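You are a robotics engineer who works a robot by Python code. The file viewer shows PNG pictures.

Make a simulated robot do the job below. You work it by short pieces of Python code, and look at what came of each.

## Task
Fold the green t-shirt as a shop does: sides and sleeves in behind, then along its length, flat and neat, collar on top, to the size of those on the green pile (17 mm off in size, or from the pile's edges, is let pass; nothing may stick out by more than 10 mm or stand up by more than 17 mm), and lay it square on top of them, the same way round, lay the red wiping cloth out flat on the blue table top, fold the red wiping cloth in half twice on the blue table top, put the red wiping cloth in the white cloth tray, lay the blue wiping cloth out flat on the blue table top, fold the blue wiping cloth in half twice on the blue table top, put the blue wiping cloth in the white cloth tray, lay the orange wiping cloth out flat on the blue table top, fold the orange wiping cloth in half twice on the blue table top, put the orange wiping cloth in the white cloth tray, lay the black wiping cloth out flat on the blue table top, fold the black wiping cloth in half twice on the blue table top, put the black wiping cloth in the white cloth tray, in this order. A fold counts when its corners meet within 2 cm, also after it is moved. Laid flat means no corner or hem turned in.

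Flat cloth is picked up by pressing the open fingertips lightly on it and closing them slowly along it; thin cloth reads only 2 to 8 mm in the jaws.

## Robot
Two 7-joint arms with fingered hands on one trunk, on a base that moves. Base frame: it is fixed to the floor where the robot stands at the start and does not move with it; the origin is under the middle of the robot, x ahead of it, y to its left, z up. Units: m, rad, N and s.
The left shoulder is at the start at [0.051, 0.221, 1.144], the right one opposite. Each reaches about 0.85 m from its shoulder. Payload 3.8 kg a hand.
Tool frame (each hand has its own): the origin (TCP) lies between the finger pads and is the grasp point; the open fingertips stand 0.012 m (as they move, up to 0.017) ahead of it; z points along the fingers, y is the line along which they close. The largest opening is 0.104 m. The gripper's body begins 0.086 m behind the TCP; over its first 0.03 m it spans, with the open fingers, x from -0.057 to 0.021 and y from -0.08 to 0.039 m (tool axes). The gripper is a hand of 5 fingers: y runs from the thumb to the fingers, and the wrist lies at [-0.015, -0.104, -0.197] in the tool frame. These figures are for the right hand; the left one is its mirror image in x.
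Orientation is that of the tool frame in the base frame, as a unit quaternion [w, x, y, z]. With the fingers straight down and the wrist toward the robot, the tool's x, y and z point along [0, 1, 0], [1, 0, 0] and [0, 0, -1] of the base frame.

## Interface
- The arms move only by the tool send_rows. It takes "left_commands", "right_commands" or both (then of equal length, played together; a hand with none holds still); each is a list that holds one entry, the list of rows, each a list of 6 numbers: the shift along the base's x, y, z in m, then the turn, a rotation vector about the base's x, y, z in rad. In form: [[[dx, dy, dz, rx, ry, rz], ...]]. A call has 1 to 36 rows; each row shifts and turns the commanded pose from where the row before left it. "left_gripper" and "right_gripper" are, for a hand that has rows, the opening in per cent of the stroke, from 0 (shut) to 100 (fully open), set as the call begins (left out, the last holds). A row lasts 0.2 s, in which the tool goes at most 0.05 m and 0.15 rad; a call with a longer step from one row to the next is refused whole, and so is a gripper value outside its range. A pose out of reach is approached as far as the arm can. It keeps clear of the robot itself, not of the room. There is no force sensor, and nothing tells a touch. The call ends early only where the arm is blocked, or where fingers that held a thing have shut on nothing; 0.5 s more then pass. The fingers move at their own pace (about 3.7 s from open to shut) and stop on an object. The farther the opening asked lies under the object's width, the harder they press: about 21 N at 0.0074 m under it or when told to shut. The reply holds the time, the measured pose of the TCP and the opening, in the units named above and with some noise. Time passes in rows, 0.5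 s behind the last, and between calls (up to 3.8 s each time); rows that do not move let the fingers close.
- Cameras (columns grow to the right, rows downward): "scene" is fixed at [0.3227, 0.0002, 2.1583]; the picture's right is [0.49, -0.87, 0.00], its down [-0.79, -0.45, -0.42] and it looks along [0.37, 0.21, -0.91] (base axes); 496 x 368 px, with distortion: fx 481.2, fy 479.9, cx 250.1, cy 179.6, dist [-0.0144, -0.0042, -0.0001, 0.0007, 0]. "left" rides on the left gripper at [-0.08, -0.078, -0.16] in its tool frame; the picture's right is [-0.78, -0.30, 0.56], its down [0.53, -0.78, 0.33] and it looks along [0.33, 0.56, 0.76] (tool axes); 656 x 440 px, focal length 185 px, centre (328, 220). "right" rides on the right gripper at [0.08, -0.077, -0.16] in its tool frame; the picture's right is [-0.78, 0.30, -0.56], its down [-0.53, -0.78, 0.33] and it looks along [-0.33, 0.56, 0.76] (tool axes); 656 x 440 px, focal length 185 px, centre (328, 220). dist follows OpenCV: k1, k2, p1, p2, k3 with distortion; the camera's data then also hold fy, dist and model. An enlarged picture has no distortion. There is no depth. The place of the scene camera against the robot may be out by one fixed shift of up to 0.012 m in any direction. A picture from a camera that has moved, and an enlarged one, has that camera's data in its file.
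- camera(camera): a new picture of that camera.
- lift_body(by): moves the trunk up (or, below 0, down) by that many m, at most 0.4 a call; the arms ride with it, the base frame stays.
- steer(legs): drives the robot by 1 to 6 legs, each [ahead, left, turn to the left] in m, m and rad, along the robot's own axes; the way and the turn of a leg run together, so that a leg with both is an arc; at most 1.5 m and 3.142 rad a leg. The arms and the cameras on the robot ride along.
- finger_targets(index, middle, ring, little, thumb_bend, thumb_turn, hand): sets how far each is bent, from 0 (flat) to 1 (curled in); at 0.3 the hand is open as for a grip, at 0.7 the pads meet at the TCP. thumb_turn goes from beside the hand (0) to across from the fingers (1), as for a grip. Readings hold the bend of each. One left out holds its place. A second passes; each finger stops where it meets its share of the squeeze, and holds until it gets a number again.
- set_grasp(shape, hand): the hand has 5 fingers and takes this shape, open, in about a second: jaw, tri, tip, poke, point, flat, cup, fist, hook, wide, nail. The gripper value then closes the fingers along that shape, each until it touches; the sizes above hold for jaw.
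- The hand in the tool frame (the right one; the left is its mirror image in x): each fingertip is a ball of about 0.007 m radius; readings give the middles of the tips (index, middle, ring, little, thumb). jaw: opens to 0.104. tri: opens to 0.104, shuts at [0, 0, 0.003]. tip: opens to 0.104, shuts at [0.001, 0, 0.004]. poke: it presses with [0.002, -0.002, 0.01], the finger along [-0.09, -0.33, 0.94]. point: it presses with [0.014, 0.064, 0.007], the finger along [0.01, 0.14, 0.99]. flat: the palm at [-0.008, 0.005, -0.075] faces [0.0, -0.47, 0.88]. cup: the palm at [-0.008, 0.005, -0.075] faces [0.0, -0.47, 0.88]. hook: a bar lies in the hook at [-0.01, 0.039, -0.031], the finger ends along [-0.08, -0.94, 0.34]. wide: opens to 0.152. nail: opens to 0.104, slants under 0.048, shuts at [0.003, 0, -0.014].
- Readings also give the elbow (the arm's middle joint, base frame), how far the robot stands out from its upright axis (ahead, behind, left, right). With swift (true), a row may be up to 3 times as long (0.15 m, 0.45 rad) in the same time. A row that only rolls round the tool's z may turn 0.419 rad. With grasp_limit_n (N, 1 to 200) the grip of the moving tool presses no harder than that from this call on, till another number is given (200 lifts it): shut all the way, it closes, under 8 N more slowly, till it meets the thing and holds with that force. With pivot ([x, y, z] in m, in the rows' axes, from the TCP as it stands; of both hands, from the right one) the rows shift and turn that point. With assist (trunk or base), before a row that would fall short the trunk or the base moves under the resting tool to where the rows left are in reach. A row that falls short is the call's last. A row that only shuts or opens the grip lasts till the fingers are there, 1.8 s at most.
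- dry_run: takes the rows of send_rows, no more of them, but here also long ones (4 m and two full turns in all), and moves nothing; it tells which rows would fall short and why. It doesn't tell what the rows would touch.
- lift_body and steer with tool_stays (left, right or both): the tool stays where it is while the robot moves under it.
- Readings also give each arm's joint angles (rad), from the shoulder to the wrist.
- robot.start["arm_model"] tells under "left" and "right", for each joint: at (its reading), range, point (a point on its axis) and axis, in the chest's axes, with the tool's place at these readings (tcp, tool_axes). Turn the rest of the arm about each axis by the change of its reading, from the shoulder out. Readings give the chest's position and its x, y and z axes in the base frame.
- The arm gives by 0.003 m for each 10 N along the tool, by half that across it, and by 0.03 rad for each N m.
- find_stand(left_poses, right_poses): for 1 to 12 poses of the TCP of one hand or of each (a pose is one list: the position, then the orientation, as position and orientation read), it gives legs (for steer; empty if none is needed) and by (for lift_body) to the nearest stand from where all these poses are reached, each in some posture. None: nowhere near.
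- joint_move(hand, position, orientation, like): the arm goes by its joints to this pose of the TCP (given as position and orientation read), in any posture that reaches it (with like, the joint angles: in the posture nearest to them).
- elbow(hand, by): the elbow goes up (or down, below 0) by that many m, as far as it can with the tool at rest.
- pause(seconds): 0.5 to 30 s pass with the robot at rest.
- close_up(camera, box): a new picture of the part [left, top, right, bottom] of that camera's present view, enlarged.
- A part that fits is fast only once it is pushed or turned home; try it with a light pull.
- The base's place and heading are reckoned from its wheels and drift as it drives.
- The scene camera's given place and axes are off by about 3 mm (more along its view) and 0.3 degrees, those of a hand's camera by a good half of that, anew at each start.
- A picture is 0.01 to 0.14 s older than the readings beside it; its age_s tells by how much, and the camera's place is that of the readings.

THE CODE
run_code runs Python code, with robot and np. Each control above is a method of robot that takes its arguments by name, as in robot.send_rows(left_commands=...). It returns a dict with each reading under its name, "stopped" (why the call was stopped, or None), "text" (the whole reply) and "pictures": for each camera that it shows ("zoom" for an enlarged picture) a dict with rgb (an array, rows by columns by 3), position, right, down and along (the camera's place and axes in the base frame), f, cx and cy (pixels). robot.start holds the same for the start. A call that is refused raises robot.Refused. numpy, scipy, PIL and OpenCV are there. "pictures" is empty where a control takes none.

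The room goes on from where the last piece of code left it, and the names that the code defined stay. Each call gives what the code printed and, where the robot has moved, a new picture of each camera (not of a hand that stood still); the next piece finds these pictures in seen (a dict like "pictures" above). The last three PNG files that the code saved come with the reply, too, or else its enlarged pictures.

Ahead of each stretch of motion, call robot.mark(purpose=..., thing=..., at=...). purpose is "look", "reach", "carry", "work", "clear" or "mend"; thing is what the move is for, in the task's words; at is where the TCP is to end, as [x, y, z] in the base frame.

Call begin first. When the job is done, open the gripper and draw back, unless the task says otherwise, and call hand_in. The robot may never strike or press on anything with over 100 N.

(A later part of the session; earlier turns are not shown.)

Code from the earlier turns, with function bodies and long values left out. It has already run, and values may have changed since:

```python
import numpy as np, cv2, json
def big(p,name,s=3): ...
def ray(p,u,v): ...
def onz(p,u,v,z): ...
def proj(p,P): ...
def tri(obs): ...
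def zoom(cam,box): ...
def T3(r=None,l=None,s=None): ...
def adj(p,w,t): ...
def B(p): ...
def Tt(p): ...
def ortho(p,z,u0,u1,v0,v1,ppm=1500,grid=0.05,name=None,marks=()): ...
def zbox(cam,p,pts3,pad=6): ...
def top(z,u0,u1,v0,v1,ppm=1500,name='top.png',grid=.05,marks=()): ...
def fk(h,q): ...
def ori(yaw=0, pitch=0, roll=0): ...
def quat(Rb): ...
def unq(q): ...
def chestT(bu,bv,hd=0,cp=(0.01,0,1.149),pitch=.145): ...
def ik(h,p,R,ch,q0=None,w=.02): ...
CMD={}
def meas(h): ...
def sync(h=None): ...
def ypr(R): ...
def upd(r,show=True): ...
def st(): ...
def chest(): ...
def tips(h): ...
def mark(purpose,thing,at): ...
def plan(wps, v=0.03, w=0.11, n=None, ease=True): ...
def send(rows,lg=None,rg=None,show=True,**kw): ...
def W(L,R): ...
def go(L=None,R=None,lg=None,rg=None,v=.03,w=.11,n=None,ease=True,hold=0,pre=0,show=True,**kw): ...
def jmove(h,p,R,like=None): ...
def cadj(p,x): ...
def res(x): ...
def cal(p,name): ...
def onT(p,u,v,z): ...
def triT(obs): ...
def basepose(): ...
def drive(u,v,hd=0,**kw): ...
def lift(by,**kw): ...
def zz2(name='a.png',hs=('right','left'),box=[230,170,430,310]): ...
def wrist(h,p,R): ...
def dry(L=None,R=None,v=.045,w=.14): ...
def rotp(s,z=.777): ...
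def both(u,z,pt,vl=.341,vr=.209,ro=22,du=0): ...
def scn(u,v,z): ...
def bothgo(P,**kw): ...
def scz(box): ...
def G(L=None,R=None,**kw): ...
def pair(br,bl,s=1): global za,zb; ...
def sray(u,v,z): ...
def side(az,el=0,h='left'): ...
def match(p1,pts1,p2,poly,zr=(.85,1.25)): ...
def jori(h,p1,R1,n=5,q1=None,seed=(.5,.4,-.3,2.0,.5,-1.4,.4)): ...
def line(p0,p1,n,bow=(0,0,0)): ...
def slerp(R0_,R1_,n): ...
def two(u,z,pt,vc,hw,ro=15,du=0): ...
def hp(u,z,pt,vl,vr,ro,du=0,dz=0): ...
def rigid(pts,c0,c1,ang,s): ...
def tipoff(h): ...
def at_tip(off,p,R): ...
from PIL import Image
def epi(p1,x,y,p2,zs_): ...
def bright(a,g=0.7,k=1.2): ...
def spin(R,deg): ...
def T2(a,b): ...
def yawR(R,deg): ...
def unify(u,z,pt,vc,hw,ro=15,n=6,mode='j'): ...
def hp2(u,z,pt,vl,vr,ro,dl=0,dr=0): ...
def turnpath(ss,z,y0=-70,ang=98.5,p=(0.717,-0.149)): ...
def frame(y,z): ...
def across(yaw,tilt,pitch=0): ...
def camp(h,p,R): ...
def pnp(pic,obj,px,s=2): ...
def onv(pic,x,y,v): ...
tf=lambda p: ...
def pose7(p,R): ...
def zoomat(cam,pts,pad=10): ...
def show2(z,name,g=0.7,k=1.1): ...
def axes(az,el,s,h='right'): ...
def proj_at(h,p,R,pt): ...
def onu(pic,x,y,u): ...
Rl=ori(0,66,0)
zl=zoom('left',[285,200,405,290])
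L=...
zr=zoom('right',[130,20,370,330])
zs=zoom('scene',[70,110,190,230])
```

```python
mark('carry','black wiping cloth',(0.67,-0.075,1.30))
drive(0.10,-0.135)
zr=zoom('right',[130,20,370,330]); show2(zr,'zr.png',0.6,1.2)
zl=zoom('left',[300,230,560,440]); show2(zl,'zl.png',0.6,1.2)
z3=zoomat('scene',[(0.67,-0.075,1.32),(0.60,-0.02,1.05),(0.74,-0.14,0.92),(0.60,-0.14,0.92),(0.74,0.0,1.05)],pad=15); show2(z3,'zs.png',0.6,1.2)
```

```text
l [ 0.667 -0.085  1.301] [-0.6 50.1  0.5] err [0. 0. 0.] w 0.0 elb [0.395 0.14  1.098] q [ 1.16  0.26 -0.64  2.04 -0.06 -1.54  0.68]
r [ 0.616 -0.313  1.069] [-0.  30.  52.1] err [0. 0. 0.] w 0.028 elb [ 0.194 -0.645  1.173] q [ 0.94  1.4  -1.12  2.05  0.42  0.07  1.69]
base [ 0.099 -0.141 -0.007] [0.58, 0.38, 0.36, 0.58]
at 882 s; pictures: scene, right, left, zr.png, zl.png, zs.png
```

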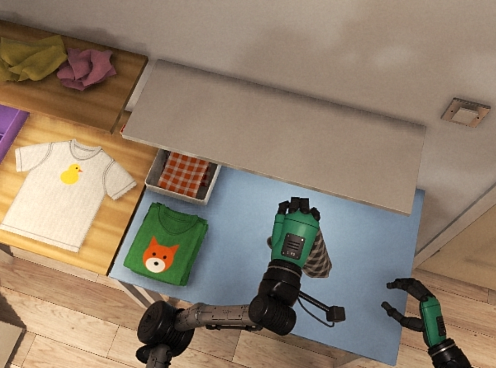

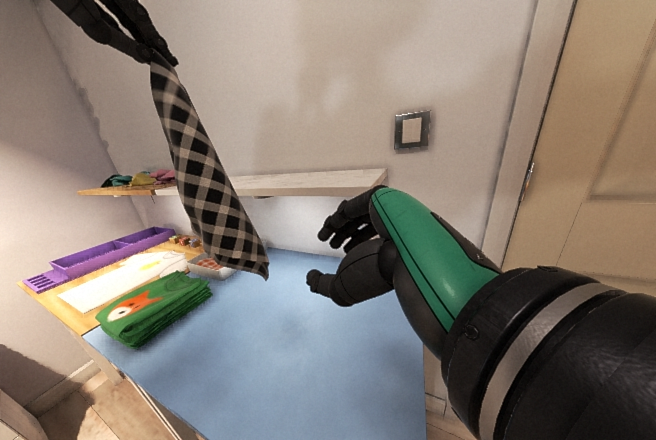

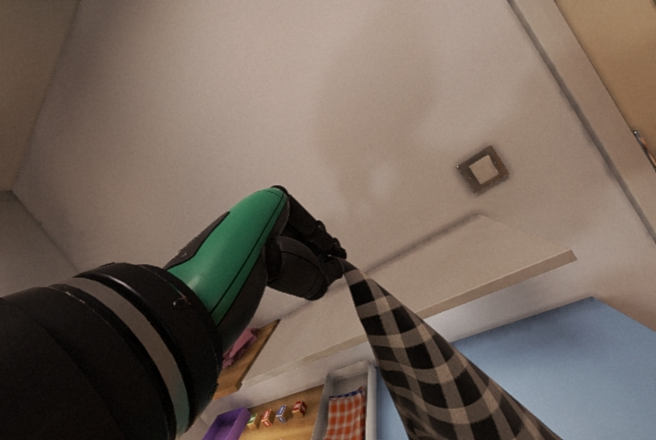

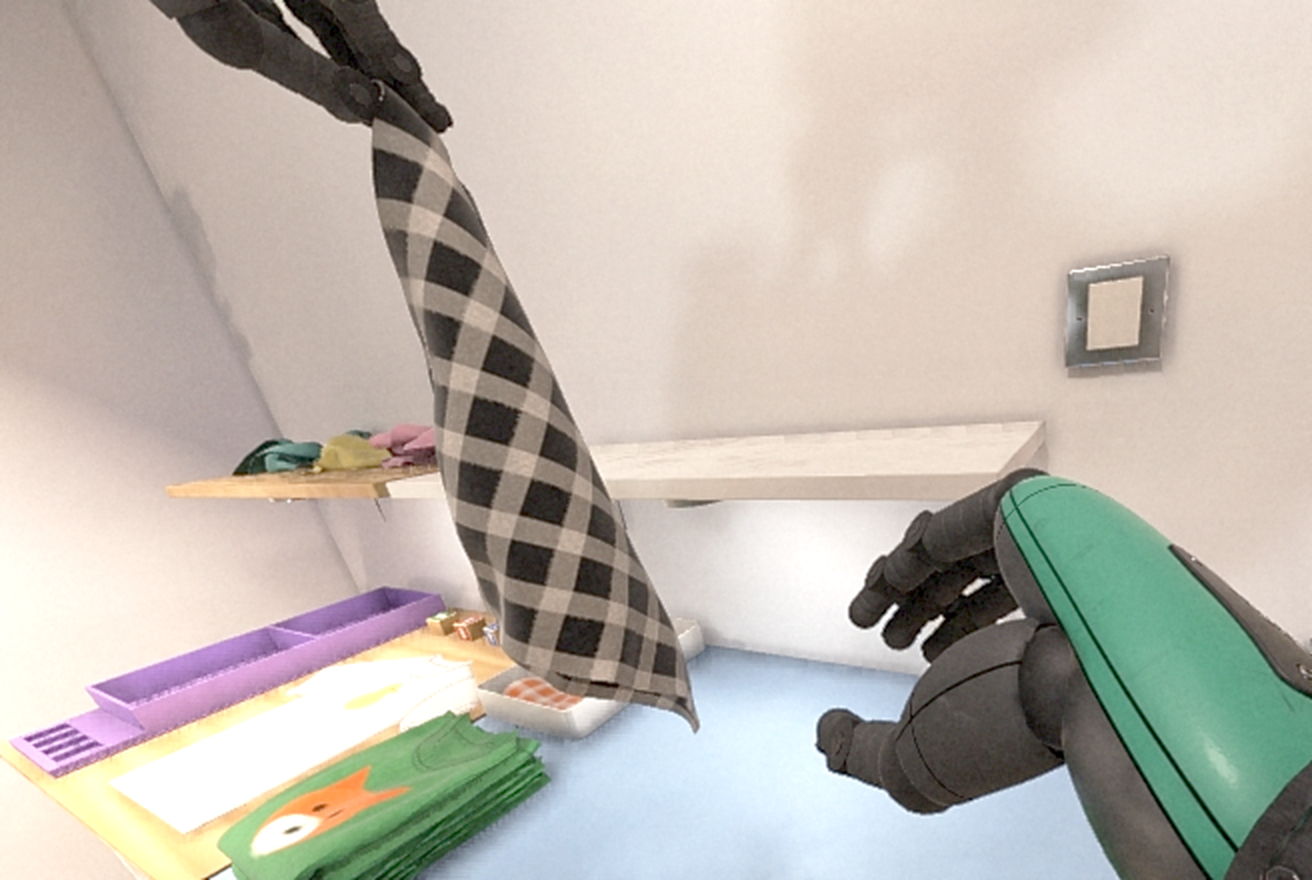

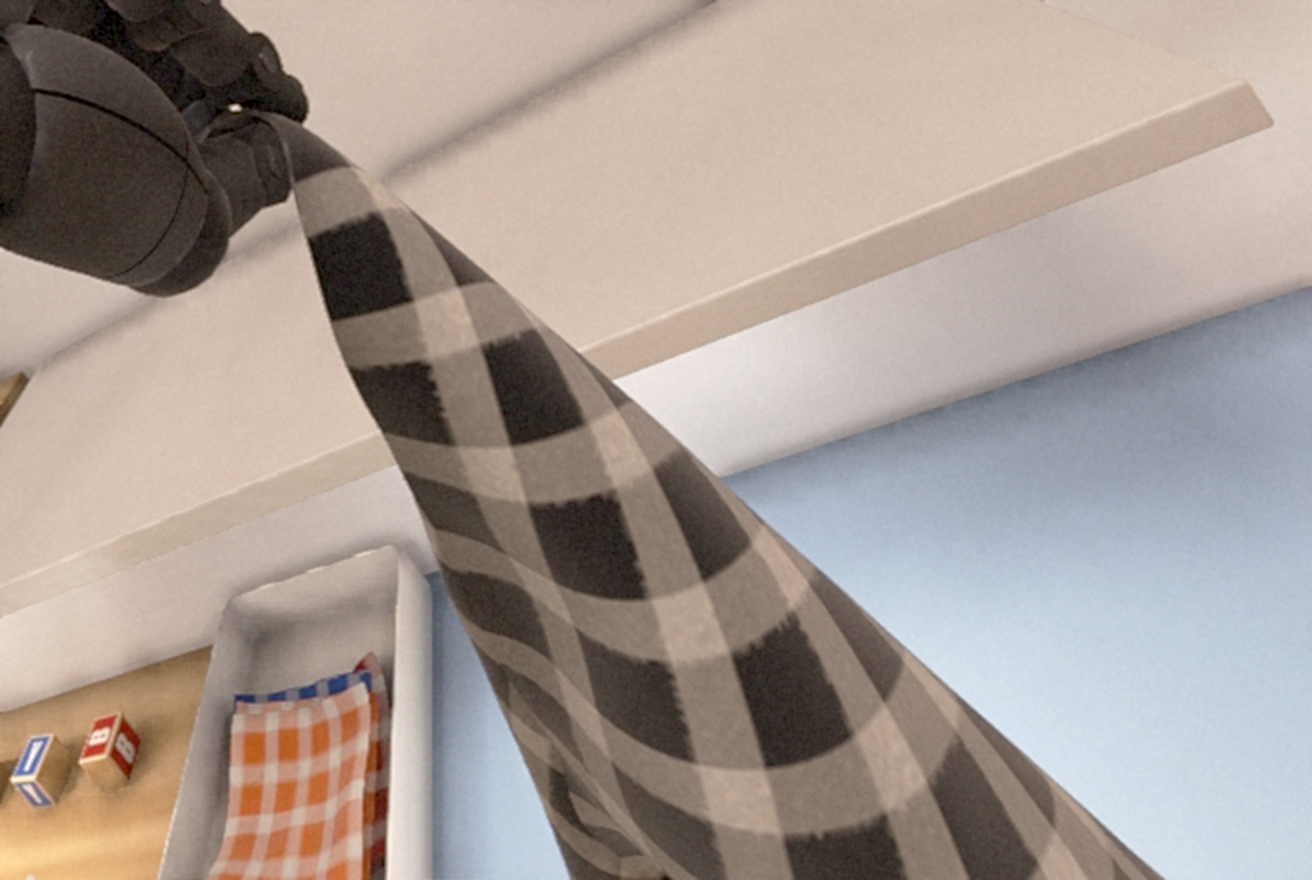

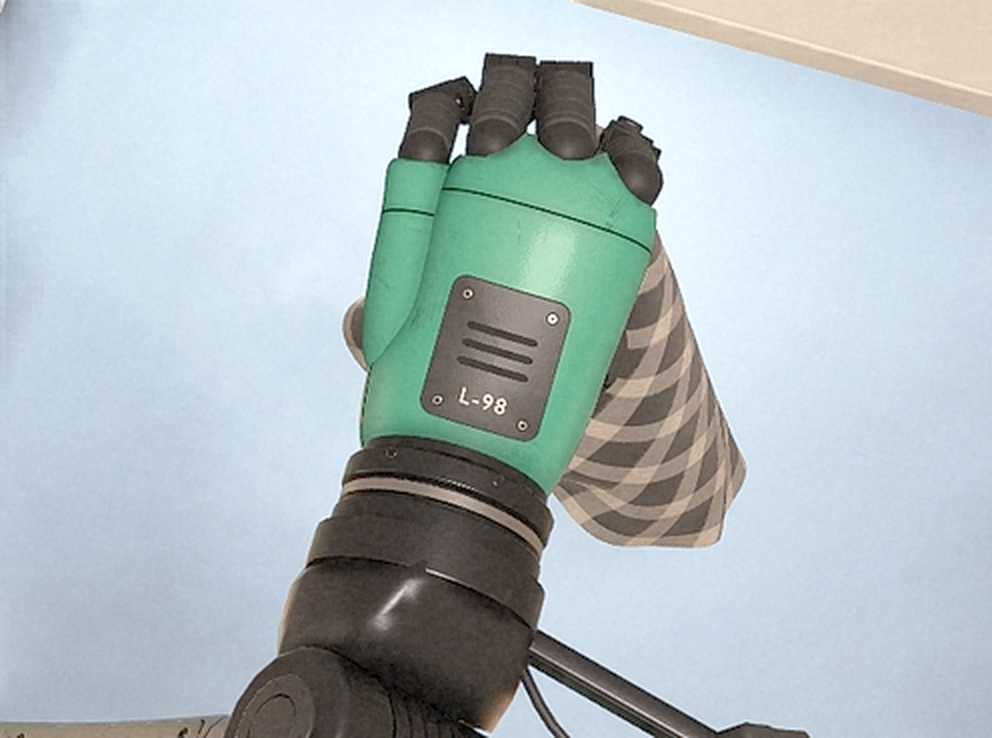

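```python
am=robot.start['arm_model']
for h in ('left',):
    js=am[h]['joints'] if isinstance(am[h],dict) and 'joints' in am[h] else am[h]
    print([np.round(j['range'],2).tolist() for j in js] if isinstance(js,list) else js.keys())
for (p,y,pt,ro) in [((0.70,-0.03,1.27),45,45,0),((0.70,0.0,1.25),60,45,0),((0.70,0.02,1.22),75,40,0),((0.70,0.03,1.20),90,30,0),((0.68,0.03,1.18),90,10,0)]:
    print(p,y,pt,wrist('left',np.array(p),ori(y,pt,ro)))
    dry([(tuple((np.array(p)+np.array([0.667,-0.085,1.301]))/2),ori(y/2,(pt+50)/2,ro/2)),(p,ori(y,pt,ro))],None)
for az,p in [(40,(0.60,-0.16,1.03)),(10,(0.58,-0.10,1.03)),(-15,(0.60,-0.06,1.03))]:
    print(az,wrist('right',np.array(p),side(az,4,'right')),camp('right',np.array(p),side(az,4,'right')))
    dry(None,[(p,side(az,4,'right'))])
```

```text
dict_keys(['at', 'range', 'point', 'axis', 'slides', 'tcp', 'tool_axes'])
(0.7, -0.03, 1.27) 45 45 [ 0.539 -0.17   1.336]
dry ok
(0.7, 0.0, 1.25) 60 45 [ 0.581 -0.177  1.316]
dry ok
(0.7, 0.02, 1.22) 75 40 [ 0.632 -0.175  1.304]
dry ok
(0.7, 0.03, 1.2) 90 30 [ 0.685 -0.159  1.319]
dry ok
(0.68, 0.03, 1.18) 90 10 [ 0.665 -0.107  1.356]
dry ok
40 [ 0.383 -0.206  1.001] [ 0.423 -0.206  1.099]
dry ok
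10 [ 0.369 -0.032  1.001] [ 0.404 -0.052  1.099]
dry ok
-15 [0.438 0.091 1.001] [0.461 0.058 1.099]
right hand would fall short: row 13 (row 13: the arm would meet the robot's body; short by 0.02 m and 0.14 rad; no clear posture reaches the last pose from here; it does with the base 0.0 m ahead and 0.1 to the left; it does with the tool turned by [-0.035, 0.0, 0.524] rad about the base axes; with assist the robot looks for a place from which the rows are in reach)
at 884 s; pictures: scene
```

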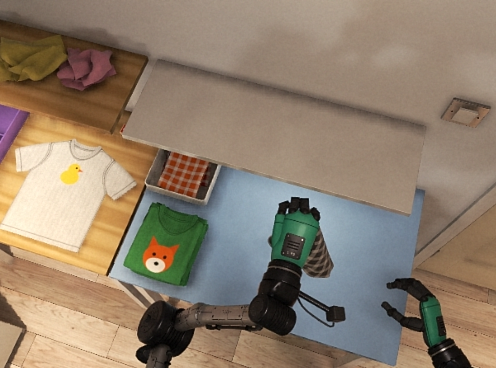

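```python
L=[((0.68,-0.06,1.285),ori(25,47,0)),((0.695,-0.035,1.268),ori(52,44,0)),((0.70,-0.01,1.25),ori(80,40,0))]
R0=ori(0,30,52); R1=side(48,4,'right')
from scipy.spatial.transform import Rotation as Rot, Slerp
sl=Slerp([0,1],Rot.from_matrix([R0,R1]))
R=[((0.61,-0.275,1.06),sl(0.33).as_matrix()),((0.60,-0.23,1.045),sl(0.66).as_matrix()),((0.585,-0.185,1.035),R1)]
mark('reach','black wiping cloth',(0.585,-0.185,1.035))
G(L,R,rg=32,v=0.012,w=0.07,hold=8)
zr=zoom('right',[130,60,370,370]); show2(zr,'zr.png',0.6,1.2)
z3=zoomat('scene',[(0.70,-0.01,1.26),(0.62,0.06,1.0),(0.76,-0.08,0.88),(0.62,-0.08,0.88),(0.76,0.06,1.0)],pad=10); show2(z3,'zs.png',0.6,1.2)
```

```text
dry ok
l [ 0.7   -0.009  1.25 ] [ 55.5  18.8 -39.6] err [ 0.   0.8 -0.5] w 0.0 elb [ 0.379 -0.023  1.33 ] q [ 2.18 -0.3  -2.45  0.65  1.4  -2.01  1.76]
r [ 0.585 -0.184  1.036] [-20.8 -21.9  46. ] err [0.4 1.1 0.8] w 0.0308 elb [ 0.09  -0.397  0.923] q [-0.15  0.17 -0.41  2.2  -0.68 -0.39  2.3 ]
at 894 s; pictures: scene, right, left, zr.png, zs.png
```

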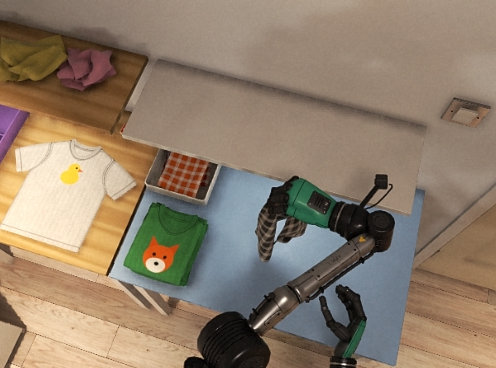

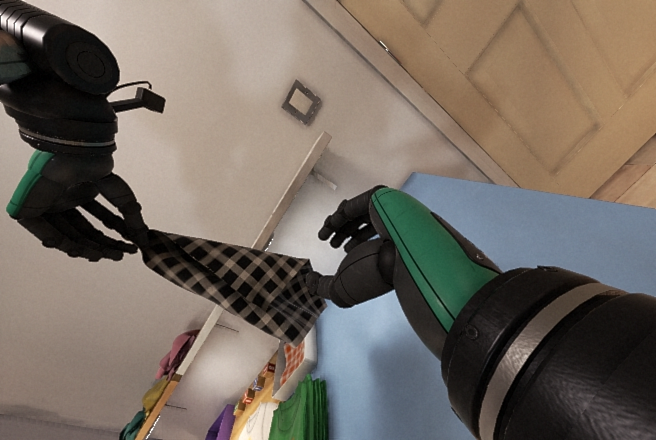

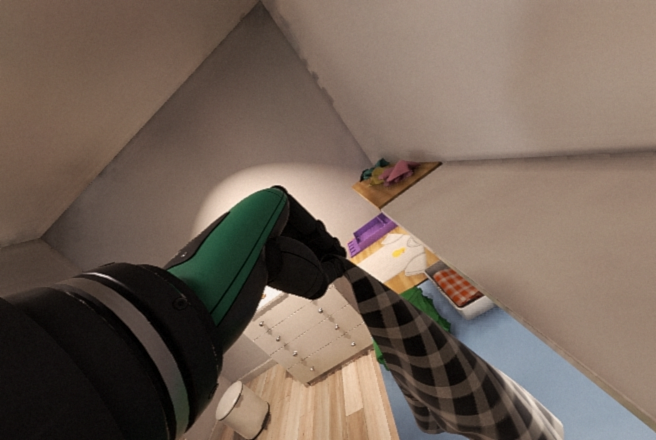

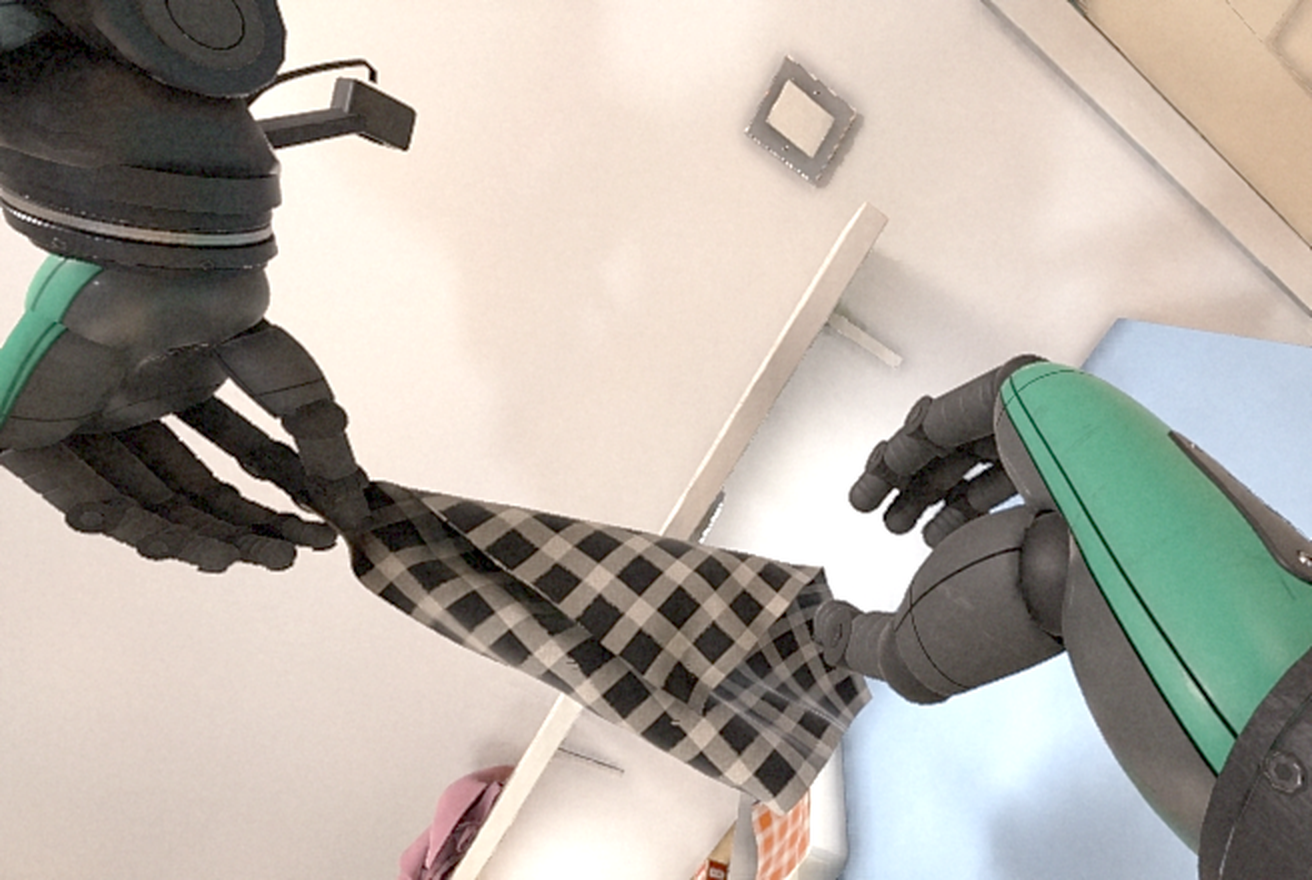

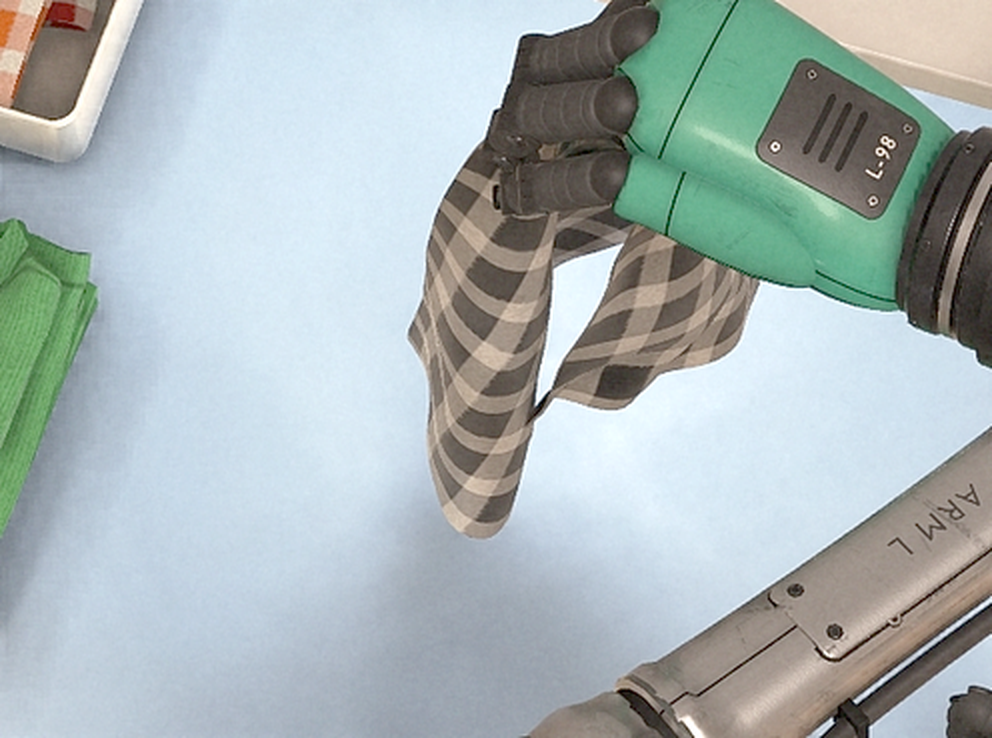

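```python
import cv2
def upright(p,W=656,H=560):
    a=np.array(p['along'],float); a/=np.linalg.norm(a)
    r=np.cross(a,[0,0,1.0]); r/=np.linalg.norm(r); d=np.cross(a,r)
    f=p['f']; xs,ys=np.meshgrid(np.arange(W)-W/2,np.arange(H)-H/2)
    D=a[None,None]+xs[...,None]/f*r+ys[...,None]/f*d
    A=np.linalg.inv(np.array([p['right'],p['down'],p['along']],float).T)
    Q=D@A.T
    mx=(p['cx']+f*Q[...,0]/Q[...,2]).astype(np.float32); my=(p['cy']+f*Q[...,1]/Q[...,2]).astype(np.float32)
    q=dict(p); q.update(rgb=cv2.remap(np.ascontiguousarray(p['rgb']),mx,my,cv2.INTER_LINEAR),right=r,down=d,along=a,cx=W/2,cy=H/2)
    return q
zr=upright(zoom('right',[190,235,335,350])); show2(zr,'zr.png',0.5,1.3)
zs=zoom('scene',[252,205,312,265]); show2(zs,'zs.png',0.6,1.2)
zl=upright(zoom('left',[380,340,570,440])); show2(zl,'zl.png',0.5,1.3)
```

```text
at 894 s; pictures: zr.png, zs.png, zl.png
```

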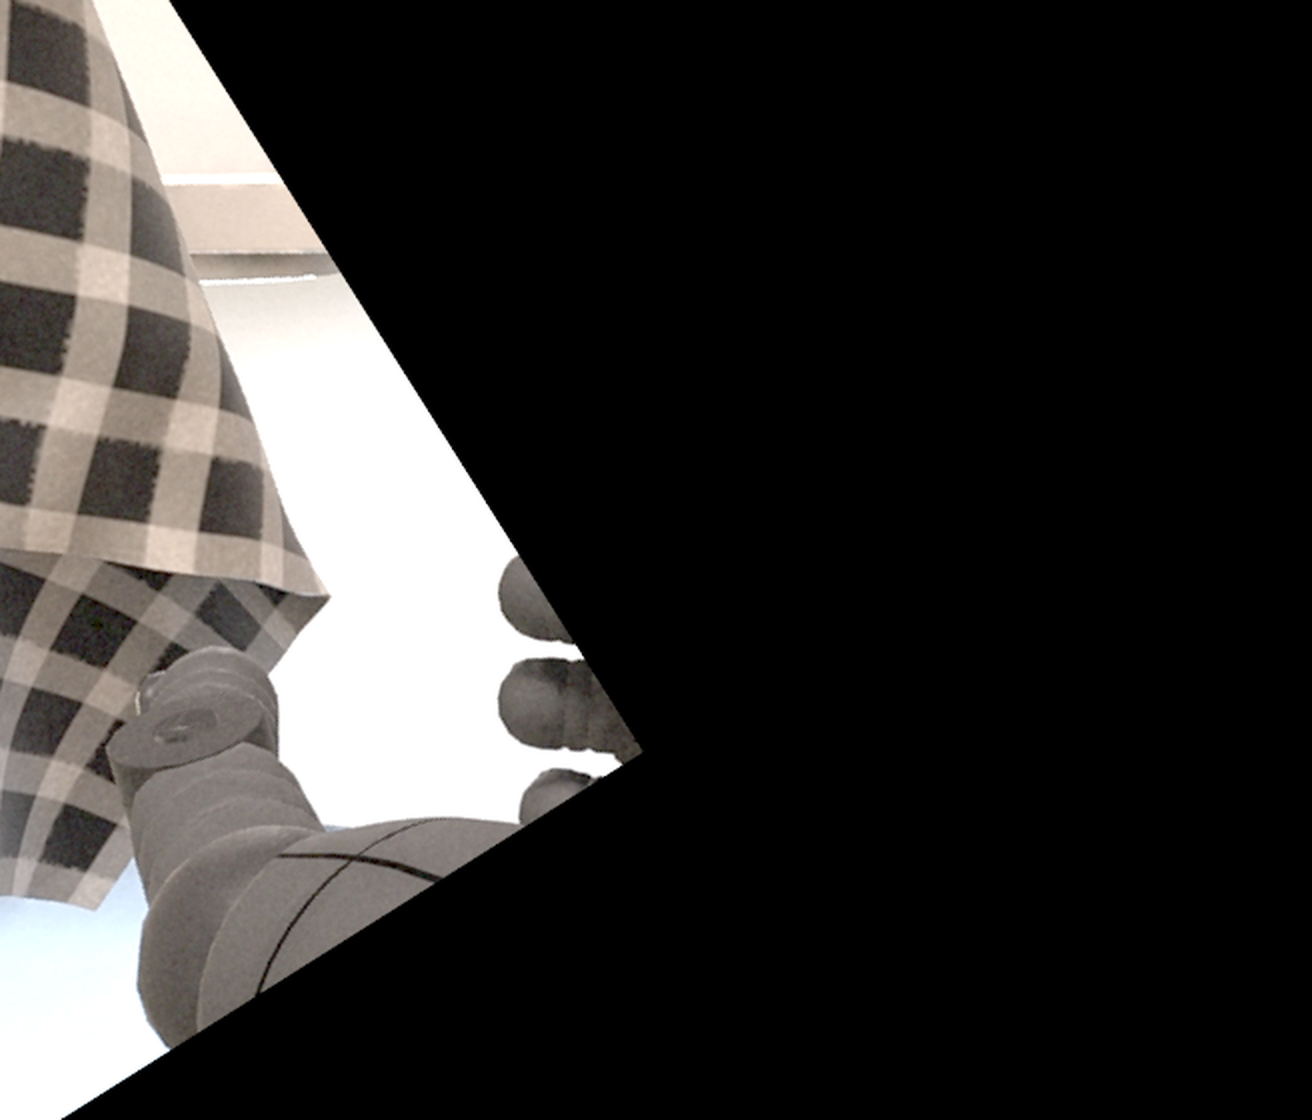

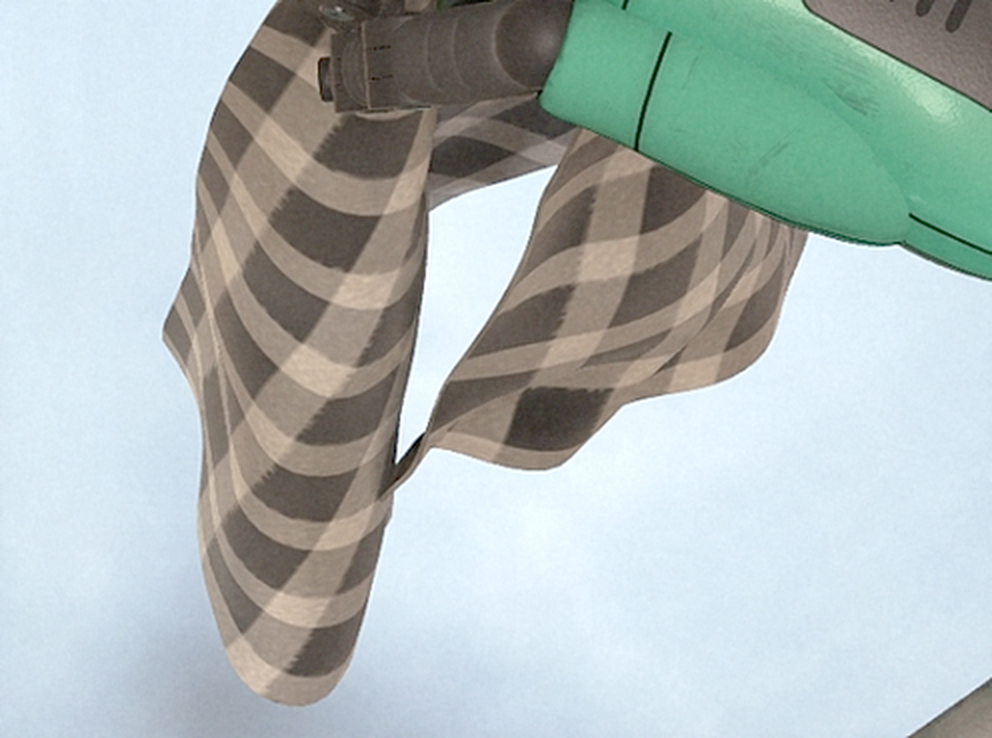

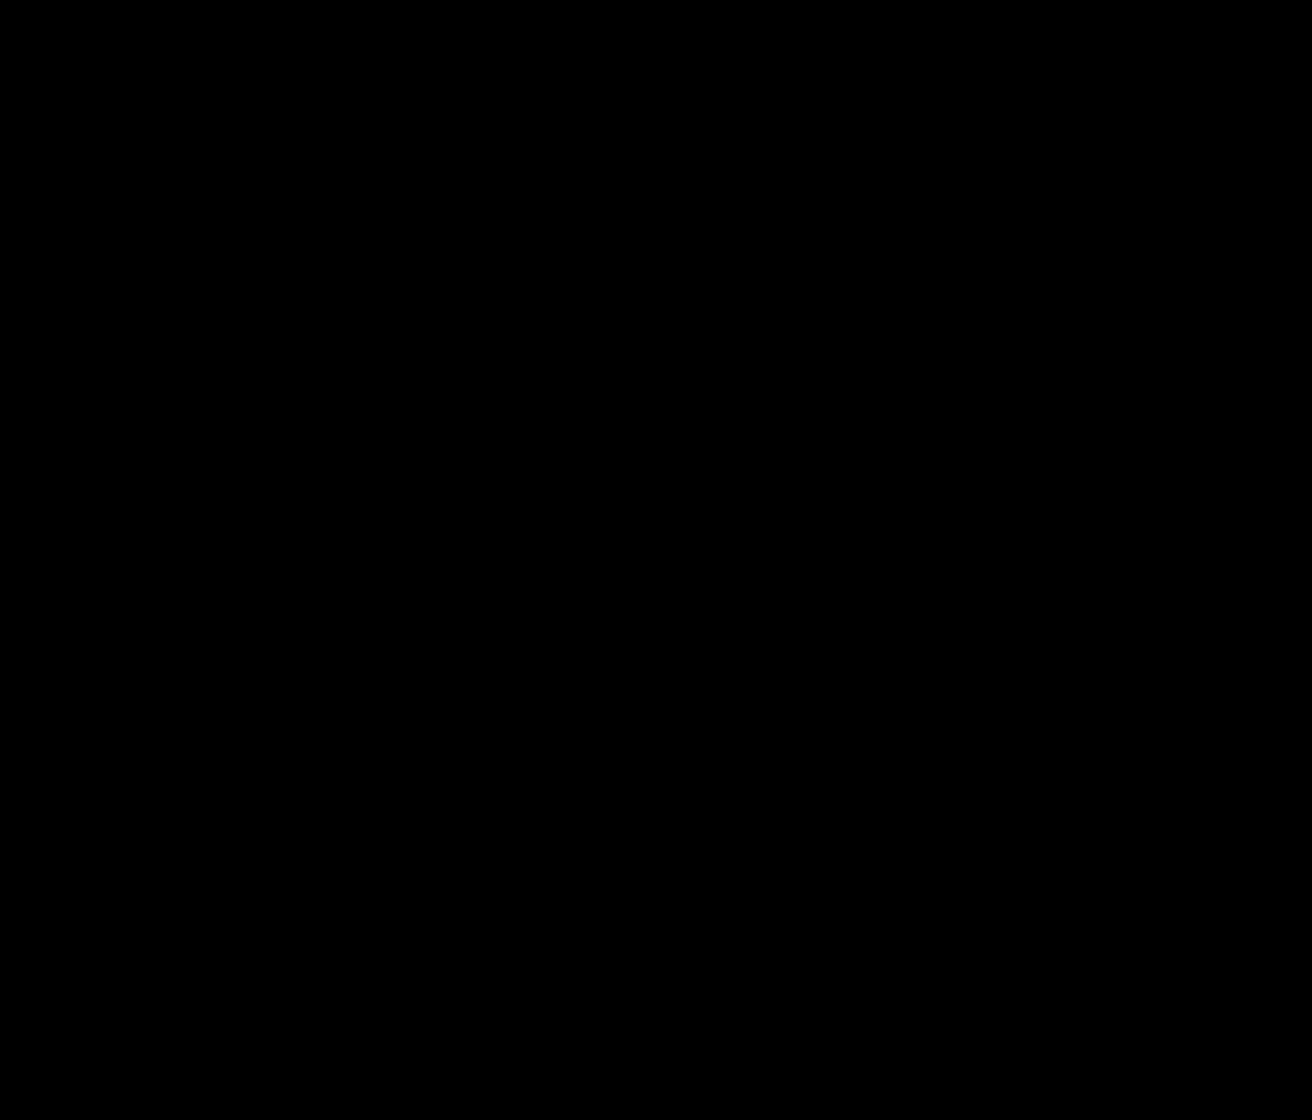

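```python
def upright(p,W=656,H=560,k=1.0):
    h,w=p['rgb'].shape[:2]
    A0=np.array([p['right'],p['down'],p['along']],float).T
    c=np.array([(w/2-p['cx'])/p['f'],(h/2-p['cy'])/p['f'],1.0])
    a=A0@c; n=np.linalg.norm(a); a/=n
    r=np.cross(a,[0,0,1.0]); r/=np.linalg.norm(r); d=np.cross(a,r)
    f=p['f']*n*k; xs,ys=np.meshgrid(np.arange(W)-W/2,np.arange(H)-H/2)
    D=a[None,None]+xs[...,None]/f*r+ys[...,None]/f*d
    Q=D@np.linalg.inv(A0).T
    mx=(p['cx']+p['f']*Q[...,0]/Q[...,2]).astype(np.float32); my=(p['cy']+p['f']*Q[...,1]/Q[...,2]).astype(np.float32)
    q=dict(p); q.update(rgb=cv2.remap(np.ascontiguousarray(p['rgb']),mx,my,cv2.INTER_LINEAR),right=r,down=d,along=a,cx=W/2,cy=H/2,f=f)
    return q
zr=upright(zoom('right',[200,245,335,350])); show2(zr,'zr.png',0.5,1.3)
zl=upright(zoom('left',[380,340,570,440])); show2(zl,'zl.png',0.5,1.3)
print(Tt(np.array(zr['position'])),Tt(np.array(zl['position'])))
```

```text
[ 0.417 -0.256  1.105] [ 0.751 -0.183  1.323]
at 894 s; pictures: zr.png, zl.png
```

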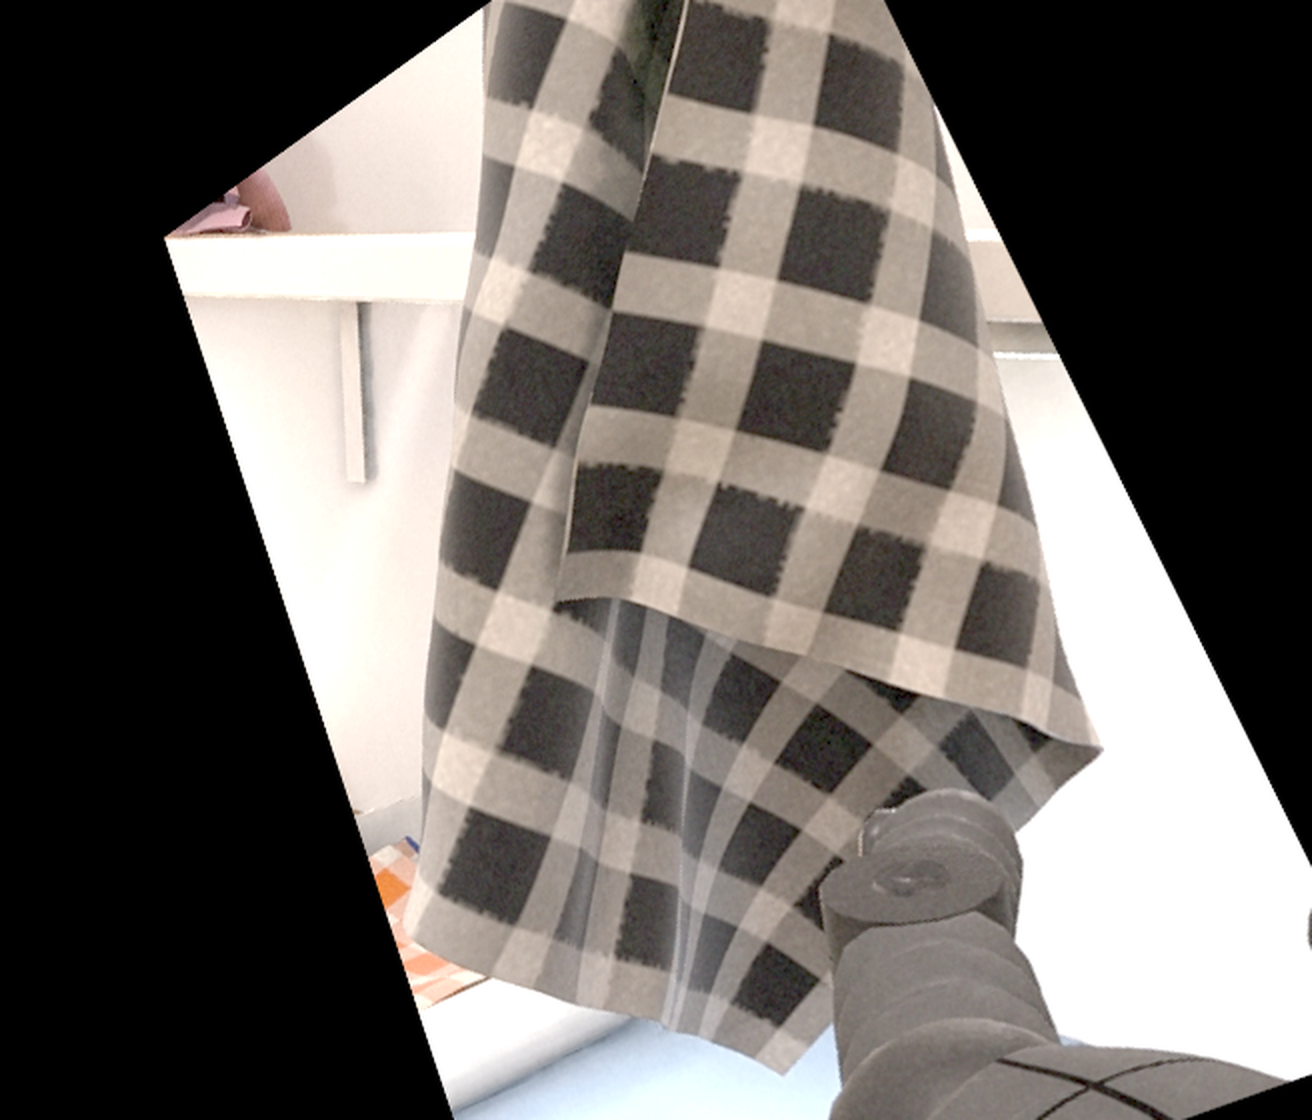

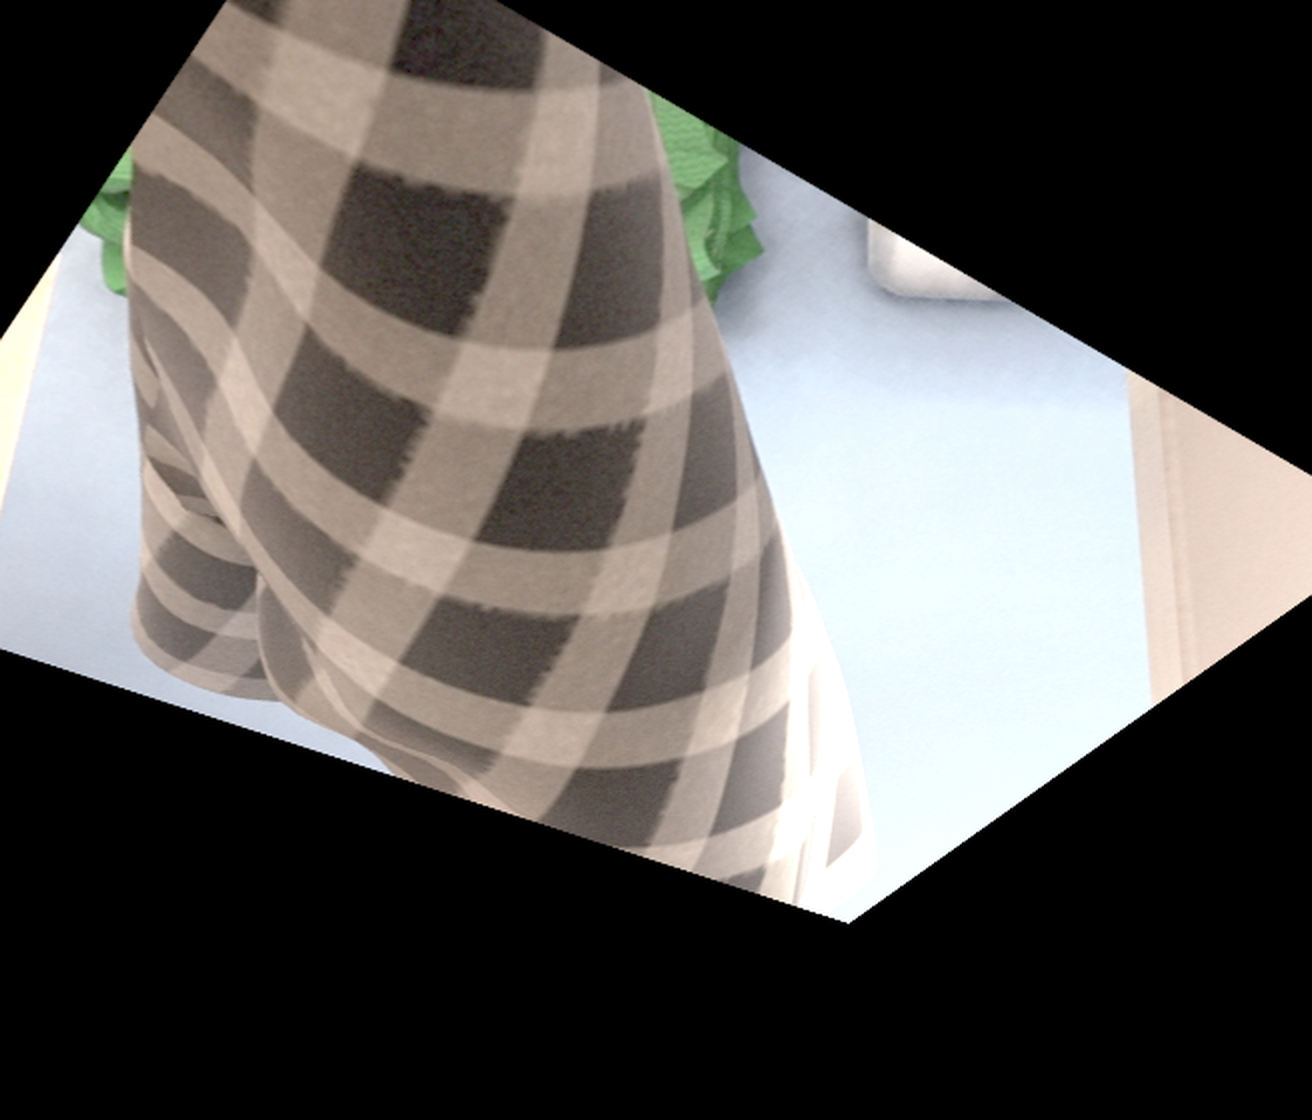

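```python
def rayT(p,x,y):
    c=Tt(np.array(p['position'])); d=np.array(p['along'])+np.array(p['right'])*(x-p['cx'])/p['f']+np.array(p['down'])*(y-p['cy'])/p['f']
    d=Tt(np.array(p['position'])+d)-c
    return c,d/np.linalg.norm(d)
def projT(p,X):
    q=np.array(B(np.array(X)))-np.array(p['position'])
    Q=np.linalg.inv(np.array([p['right'],p['down'],p['along']],float).T)@q
    return np.array([p['cx']+p['f']*Q[0]/Q[2],p['cy']+p['f']*Q[1]/Q[2]])
def drawepi(pa,pts,pb,name,t0=0.25,t1=0.45,g=0.6):
    im=cv2.resize(np.clip((pb['rgb']/255.0)**g*1.2*255,0,255).astype(np.uint8),None,fx=2,fy=2,interpolation=cv2.INTER_CUBIC)
    for i,(x,y) in enumerate(pts):
        c,d=rayT(pa,x/2,y/2); a=projT(pb,c+d*t0)*2; b=projT(pb,c+d*t1)*2
        cv2.line(im,tuple(int(v) for v in a),tuple(int(v) for v in b),(255,0,0),1)
        m=projT(pb,c+d*0.31)*2
        cv2.putText(im,str(i),(int(m[0]),int(m[1])),0,0.6,(0,0,255),2)
    Image.fromarray(im).save(name)
pts=[(558,602),(632,598),(680,617),(762,645),(812,655),(893,688),(940,697),(1022,717),(1100,748),(567,552),(578,463),(590,405),(612,313),(650,155),(412,935),(782,1075)]
drawepi(zr,pts,zs,'zs.png')
```

```text
at 894 s; pictures: zs.png
```

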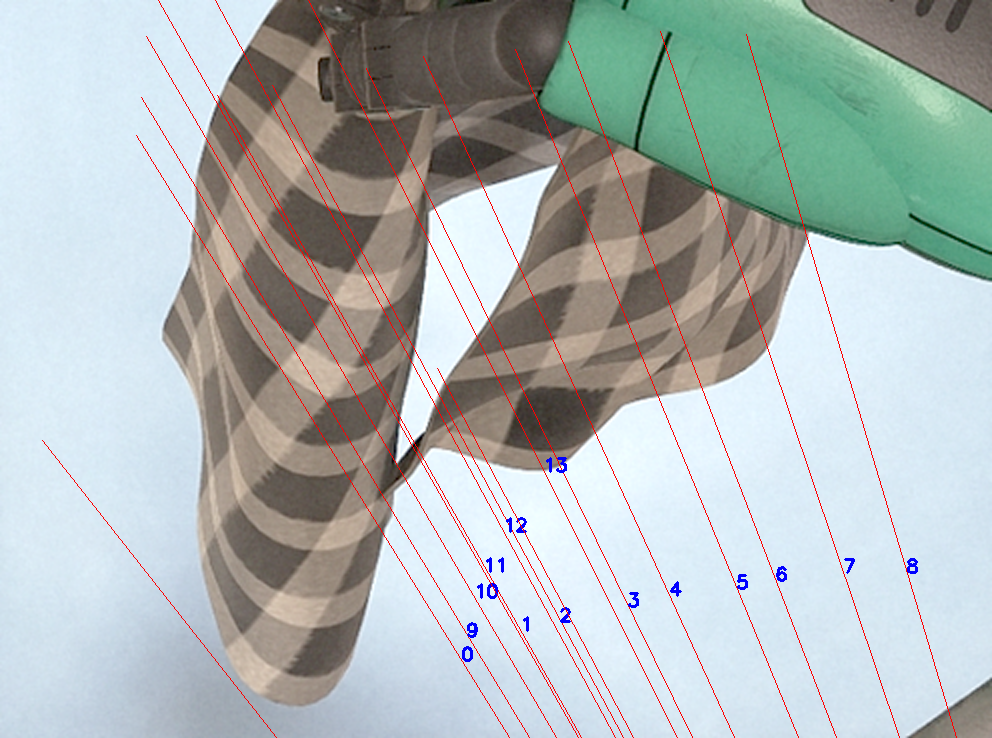

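```python
m=[((558,602),(378,520)),((632,598),(428,452)),((680,617),(465,455)),((762,645),(543,470)),((812,655),(590,440)),((893,688),(665,392)),((940,697),(705,387)),((1022,717),(768,335)),((1100,748),(805,238)),((567,552),(384,497)),((578,463),(400,462)),((590,405),(418,440)),((612,313),(440,388)),((412,935),(250,690))]
for a,b in m:
    print(a,triT([(zr,a[0]/2,a[1]/2),(zs,b[0]/2,b[1]/2)]))
print(Tt(np.array(zs['position'])))
```

```text
(558, 602) (array([ 0.657, -0.021,  1.027]), [array([ 0.7, -0.1]), array([-0.7,  0.3])])
(632, 598) (array([ 0.674, -0.026,  1.026]), [array([ 1.8, -0.4]), array([-1.7,  0.9])])
(680, 617) (array([ 0.677, -0.034,  1.022]), [array([-1.3,  0.2]), array([ 1.1, -0.7])])
(762, 645) (array([ 0.681, -0.051,  1.018]), [array([-4.2,  0.8]), array([ 3.7, -1.9])])
(812, 655) (array([ 0.69 , -0.058,  1.016]), [array([-1.9,  0.3]), array([ 1.7, -0.8])])
(893, 688) (array([ 0.706, -0.068,  1.008]), [array([ 2. , -0.3]), array([-1.9,  0.7])])
(940, 697) (array([ 0.71 , -0.076,  1.007]), [array([ 0.9, -0.1]), array([-0.9,  0.2])])
(1022, 717) (array([ 0.726, -0.086,  1.001]), [array([ 1.2, -0.2]), array([-1.2,  0.3])])
(1100, 748) (array([ 0.754, -0.089,  0.988]), [array([-0.5,  0.1]), array([ 0.4, -0.2])])
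(567, 552) (array([ 0.659, -0.021,  1.037]), [array([ 0.3, -0.1]), array([-0.3,  0.1])])
(578, 463) (array([ 0.661, -0.023,  1.054]), [array([ 1. , -0.2]), array([-0.9,  0.5])])
(590, 405) (array([ 0.663, -0.025,  1.066]), [array([ 1.8, -0.4]), array([-1.7,  0.9])])
(612, 313) (array([ 0.668, -0.027,  1.083]), [array([ 2.9, -0.6]), array([-2.7,  1.4])])
(412, 935) (array([ 0.634, -0.002,  0.96 ]), [array([ 2.3, -0.6]), array([-1.8,  1.4])])
[ 0.315 -0.069  2.158]
at 894 s; pictures: none, as the robot has not moved
```

```python
print(np.round(am['left']['range'],2).tolist())
def Rz(d): return Rot.from_euler('z',d,degrees=True).as_matrix()
Ra=ori(80,40,0); Rb=Rz(35)@ori(0,3,40)
print(np.round(Rb,2),wrist('left',np.array((0.69,0.0,1.22)),Rb),camp('left',np.array((0.69,0.0,1.22)),Rb))
sl=Slerp([0,1],Rot.from_matrix([Ra,Rb]))
L=[(tuple(np.array((0.70,-0.01,1.25))*(1-s)+np.array((0.69,0.0,1.225))*s),sl(s).as_matrix()) for s in (0.33,0.66,1)]
print(dry(L,None))
```

```text
[[-1.15, 2.97], [-0.4, 2.57], [-2.57, 2.57], [0.03, 2.51], [-2.86, 2.86], [-2.01, 2.01], [-3.0, 3.0]]
[[-0.38  0.88 -0.3 ]
 [-0.23  0.22  0.95]
 [ 0.9   0.43  0.11]] [ 0.651 -0.213  1.166] [ 0.699 -0.151  1.097]
left hand would fall short: row 1, 2, 3, 4, 5, 6, 7, 8 (row 1: joint 3, 6 at its end (1 is at the shoulder); short by 0.001 m and 0.07 rad; another posture of the arm reaches the last pose; with assist the robot looks for a place from which the rows are in reach)
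False
at 894 s; pictures: scene
```

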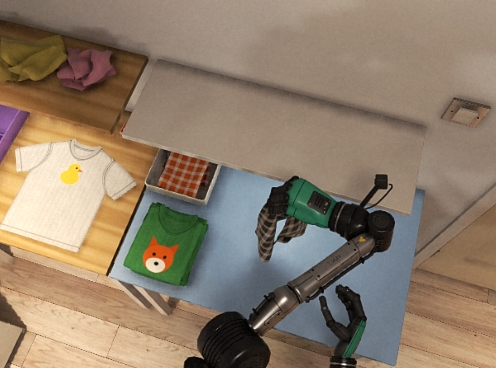

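```python
import types
for n_,f in list(globals().items()):
    if isinstance(f,types.FunctionType) and f.__globals__ is globals():
        nm=set(f.__code__.co_names)
        for c_ in f.__code__.co_consts:
            if isinstance(c_,types.CodeType): nm|=set(c_.co_names)
        hit=nm&{'Rz','Rot','Slerp','upright','rayT','projT','onu','drawepi','proj_at','A','Q','am','sl','m','z','z2','z3','pts','seq','du','dv','Ra','Rb','R0','R1','t1','t2','t3','tg','c0','c1','a','b','s','c','p','h','y','f'}
        if hit: print(n_,hit)
import dis
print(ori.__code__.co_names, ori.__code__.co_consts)
print(np.round(ori(80,40,0),2)); print(np.round(ori(0,3,40),2)); print(np.round(ori(0,0,0),2)); print(np.round(CMD['left'][1],2) if isinstance(CMD,dict) else CMD)
```

```text
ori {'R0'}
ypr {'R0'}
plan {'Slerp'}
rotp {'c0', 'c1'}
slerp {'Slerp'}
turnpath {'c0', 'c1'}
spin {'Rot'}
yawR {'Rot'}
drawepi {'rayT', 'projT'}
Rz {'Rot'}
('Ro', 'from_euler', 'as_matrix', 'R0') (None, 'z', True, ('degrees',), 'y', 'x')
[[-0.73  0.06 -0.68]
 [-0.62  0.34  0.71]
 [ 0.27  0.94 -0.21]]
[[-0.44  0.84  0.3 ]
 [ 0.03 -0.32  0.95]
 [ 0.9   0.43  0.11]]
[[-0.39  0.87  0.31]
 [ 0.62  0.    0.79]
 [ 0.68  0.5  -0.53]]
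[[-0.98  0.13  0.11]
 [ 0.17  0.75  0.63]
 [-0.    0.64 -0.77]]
at 894 s; pictures: none, as the robot has not moved
```

```python
R0=np.array([[0,1,0],[1,0,0],[0,0,-1.0]])
print(np.abs(ori(80,40,0)-CMD['left'][1]).max()); st()
Ra=ori(80,40,0)
for psi,ro,pt,pp in [(35,40,3,(0.69,0.0,1.225)),(35,40,3,(0.69,0.02,1.20)),(25,40,10,(0.69,0.0,1.22)),(45,25,15,(0.69,0.02,1.20))]:
    Rb=Rz(psi)@ori(0,pt,ro)
    print(psi,ro,pt,pp,wrist('left',np.array(pp),Rb),camp('left',np.array(pp),Rb))
    sl=Slerp([0,1],Rot.from_matrix([Ra,Rb]))
    L=[(tuple(np.array((0.70,-0.01,1.25))*(1-s)+np.array(pp)*s),sl(s).as_matrix()) for s in (0.33,0.66,1)]
    dry(L,None)
```

```text
7.771561172376096e-16
l [ 0.7   -0.009  1.25 ] [80.1 40.1 -0. ] err [ 0.   0.8 -0.5] w 0.0 elb [ 0.379 -0.023  1.33 ] q [ 2.18 -0.3  -2.45  0.65  1.4  -2.01  1.76]
r [ 0.585 -0.184  1.036] [-41.9  -0.   93.9] err [0.4 1.1 0.8] w 0.0308 elb [ 0.09  -0.397  0.923] q [-0.15  0.17 -0.41  2.2  -0.68 -0.39  2.3 ]
35 40 3 (0.69, 0.0, 1.225) [ 0.664 -0.159  1.38 ] [ 0.717 -0.181  1.292]
dry ok
35 40 3 (0.69, 0.02, 1.2) [ 0.664 -0.139  1.355] [ 0.717 -0.161  1.267]
dry ok
25 40 10 (0.69, 0.0, 1.22) [ 0.621 -0.159  1.36 ] [ 0.679 -0.186  1.277]
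dry ok
45 25 15 (0.69, 0.02, 1.2) [ 0.634 -0.134  1.352] [ 0.715 -0.153  1.287]
dry ok
at 894 s; pictures: scene
```

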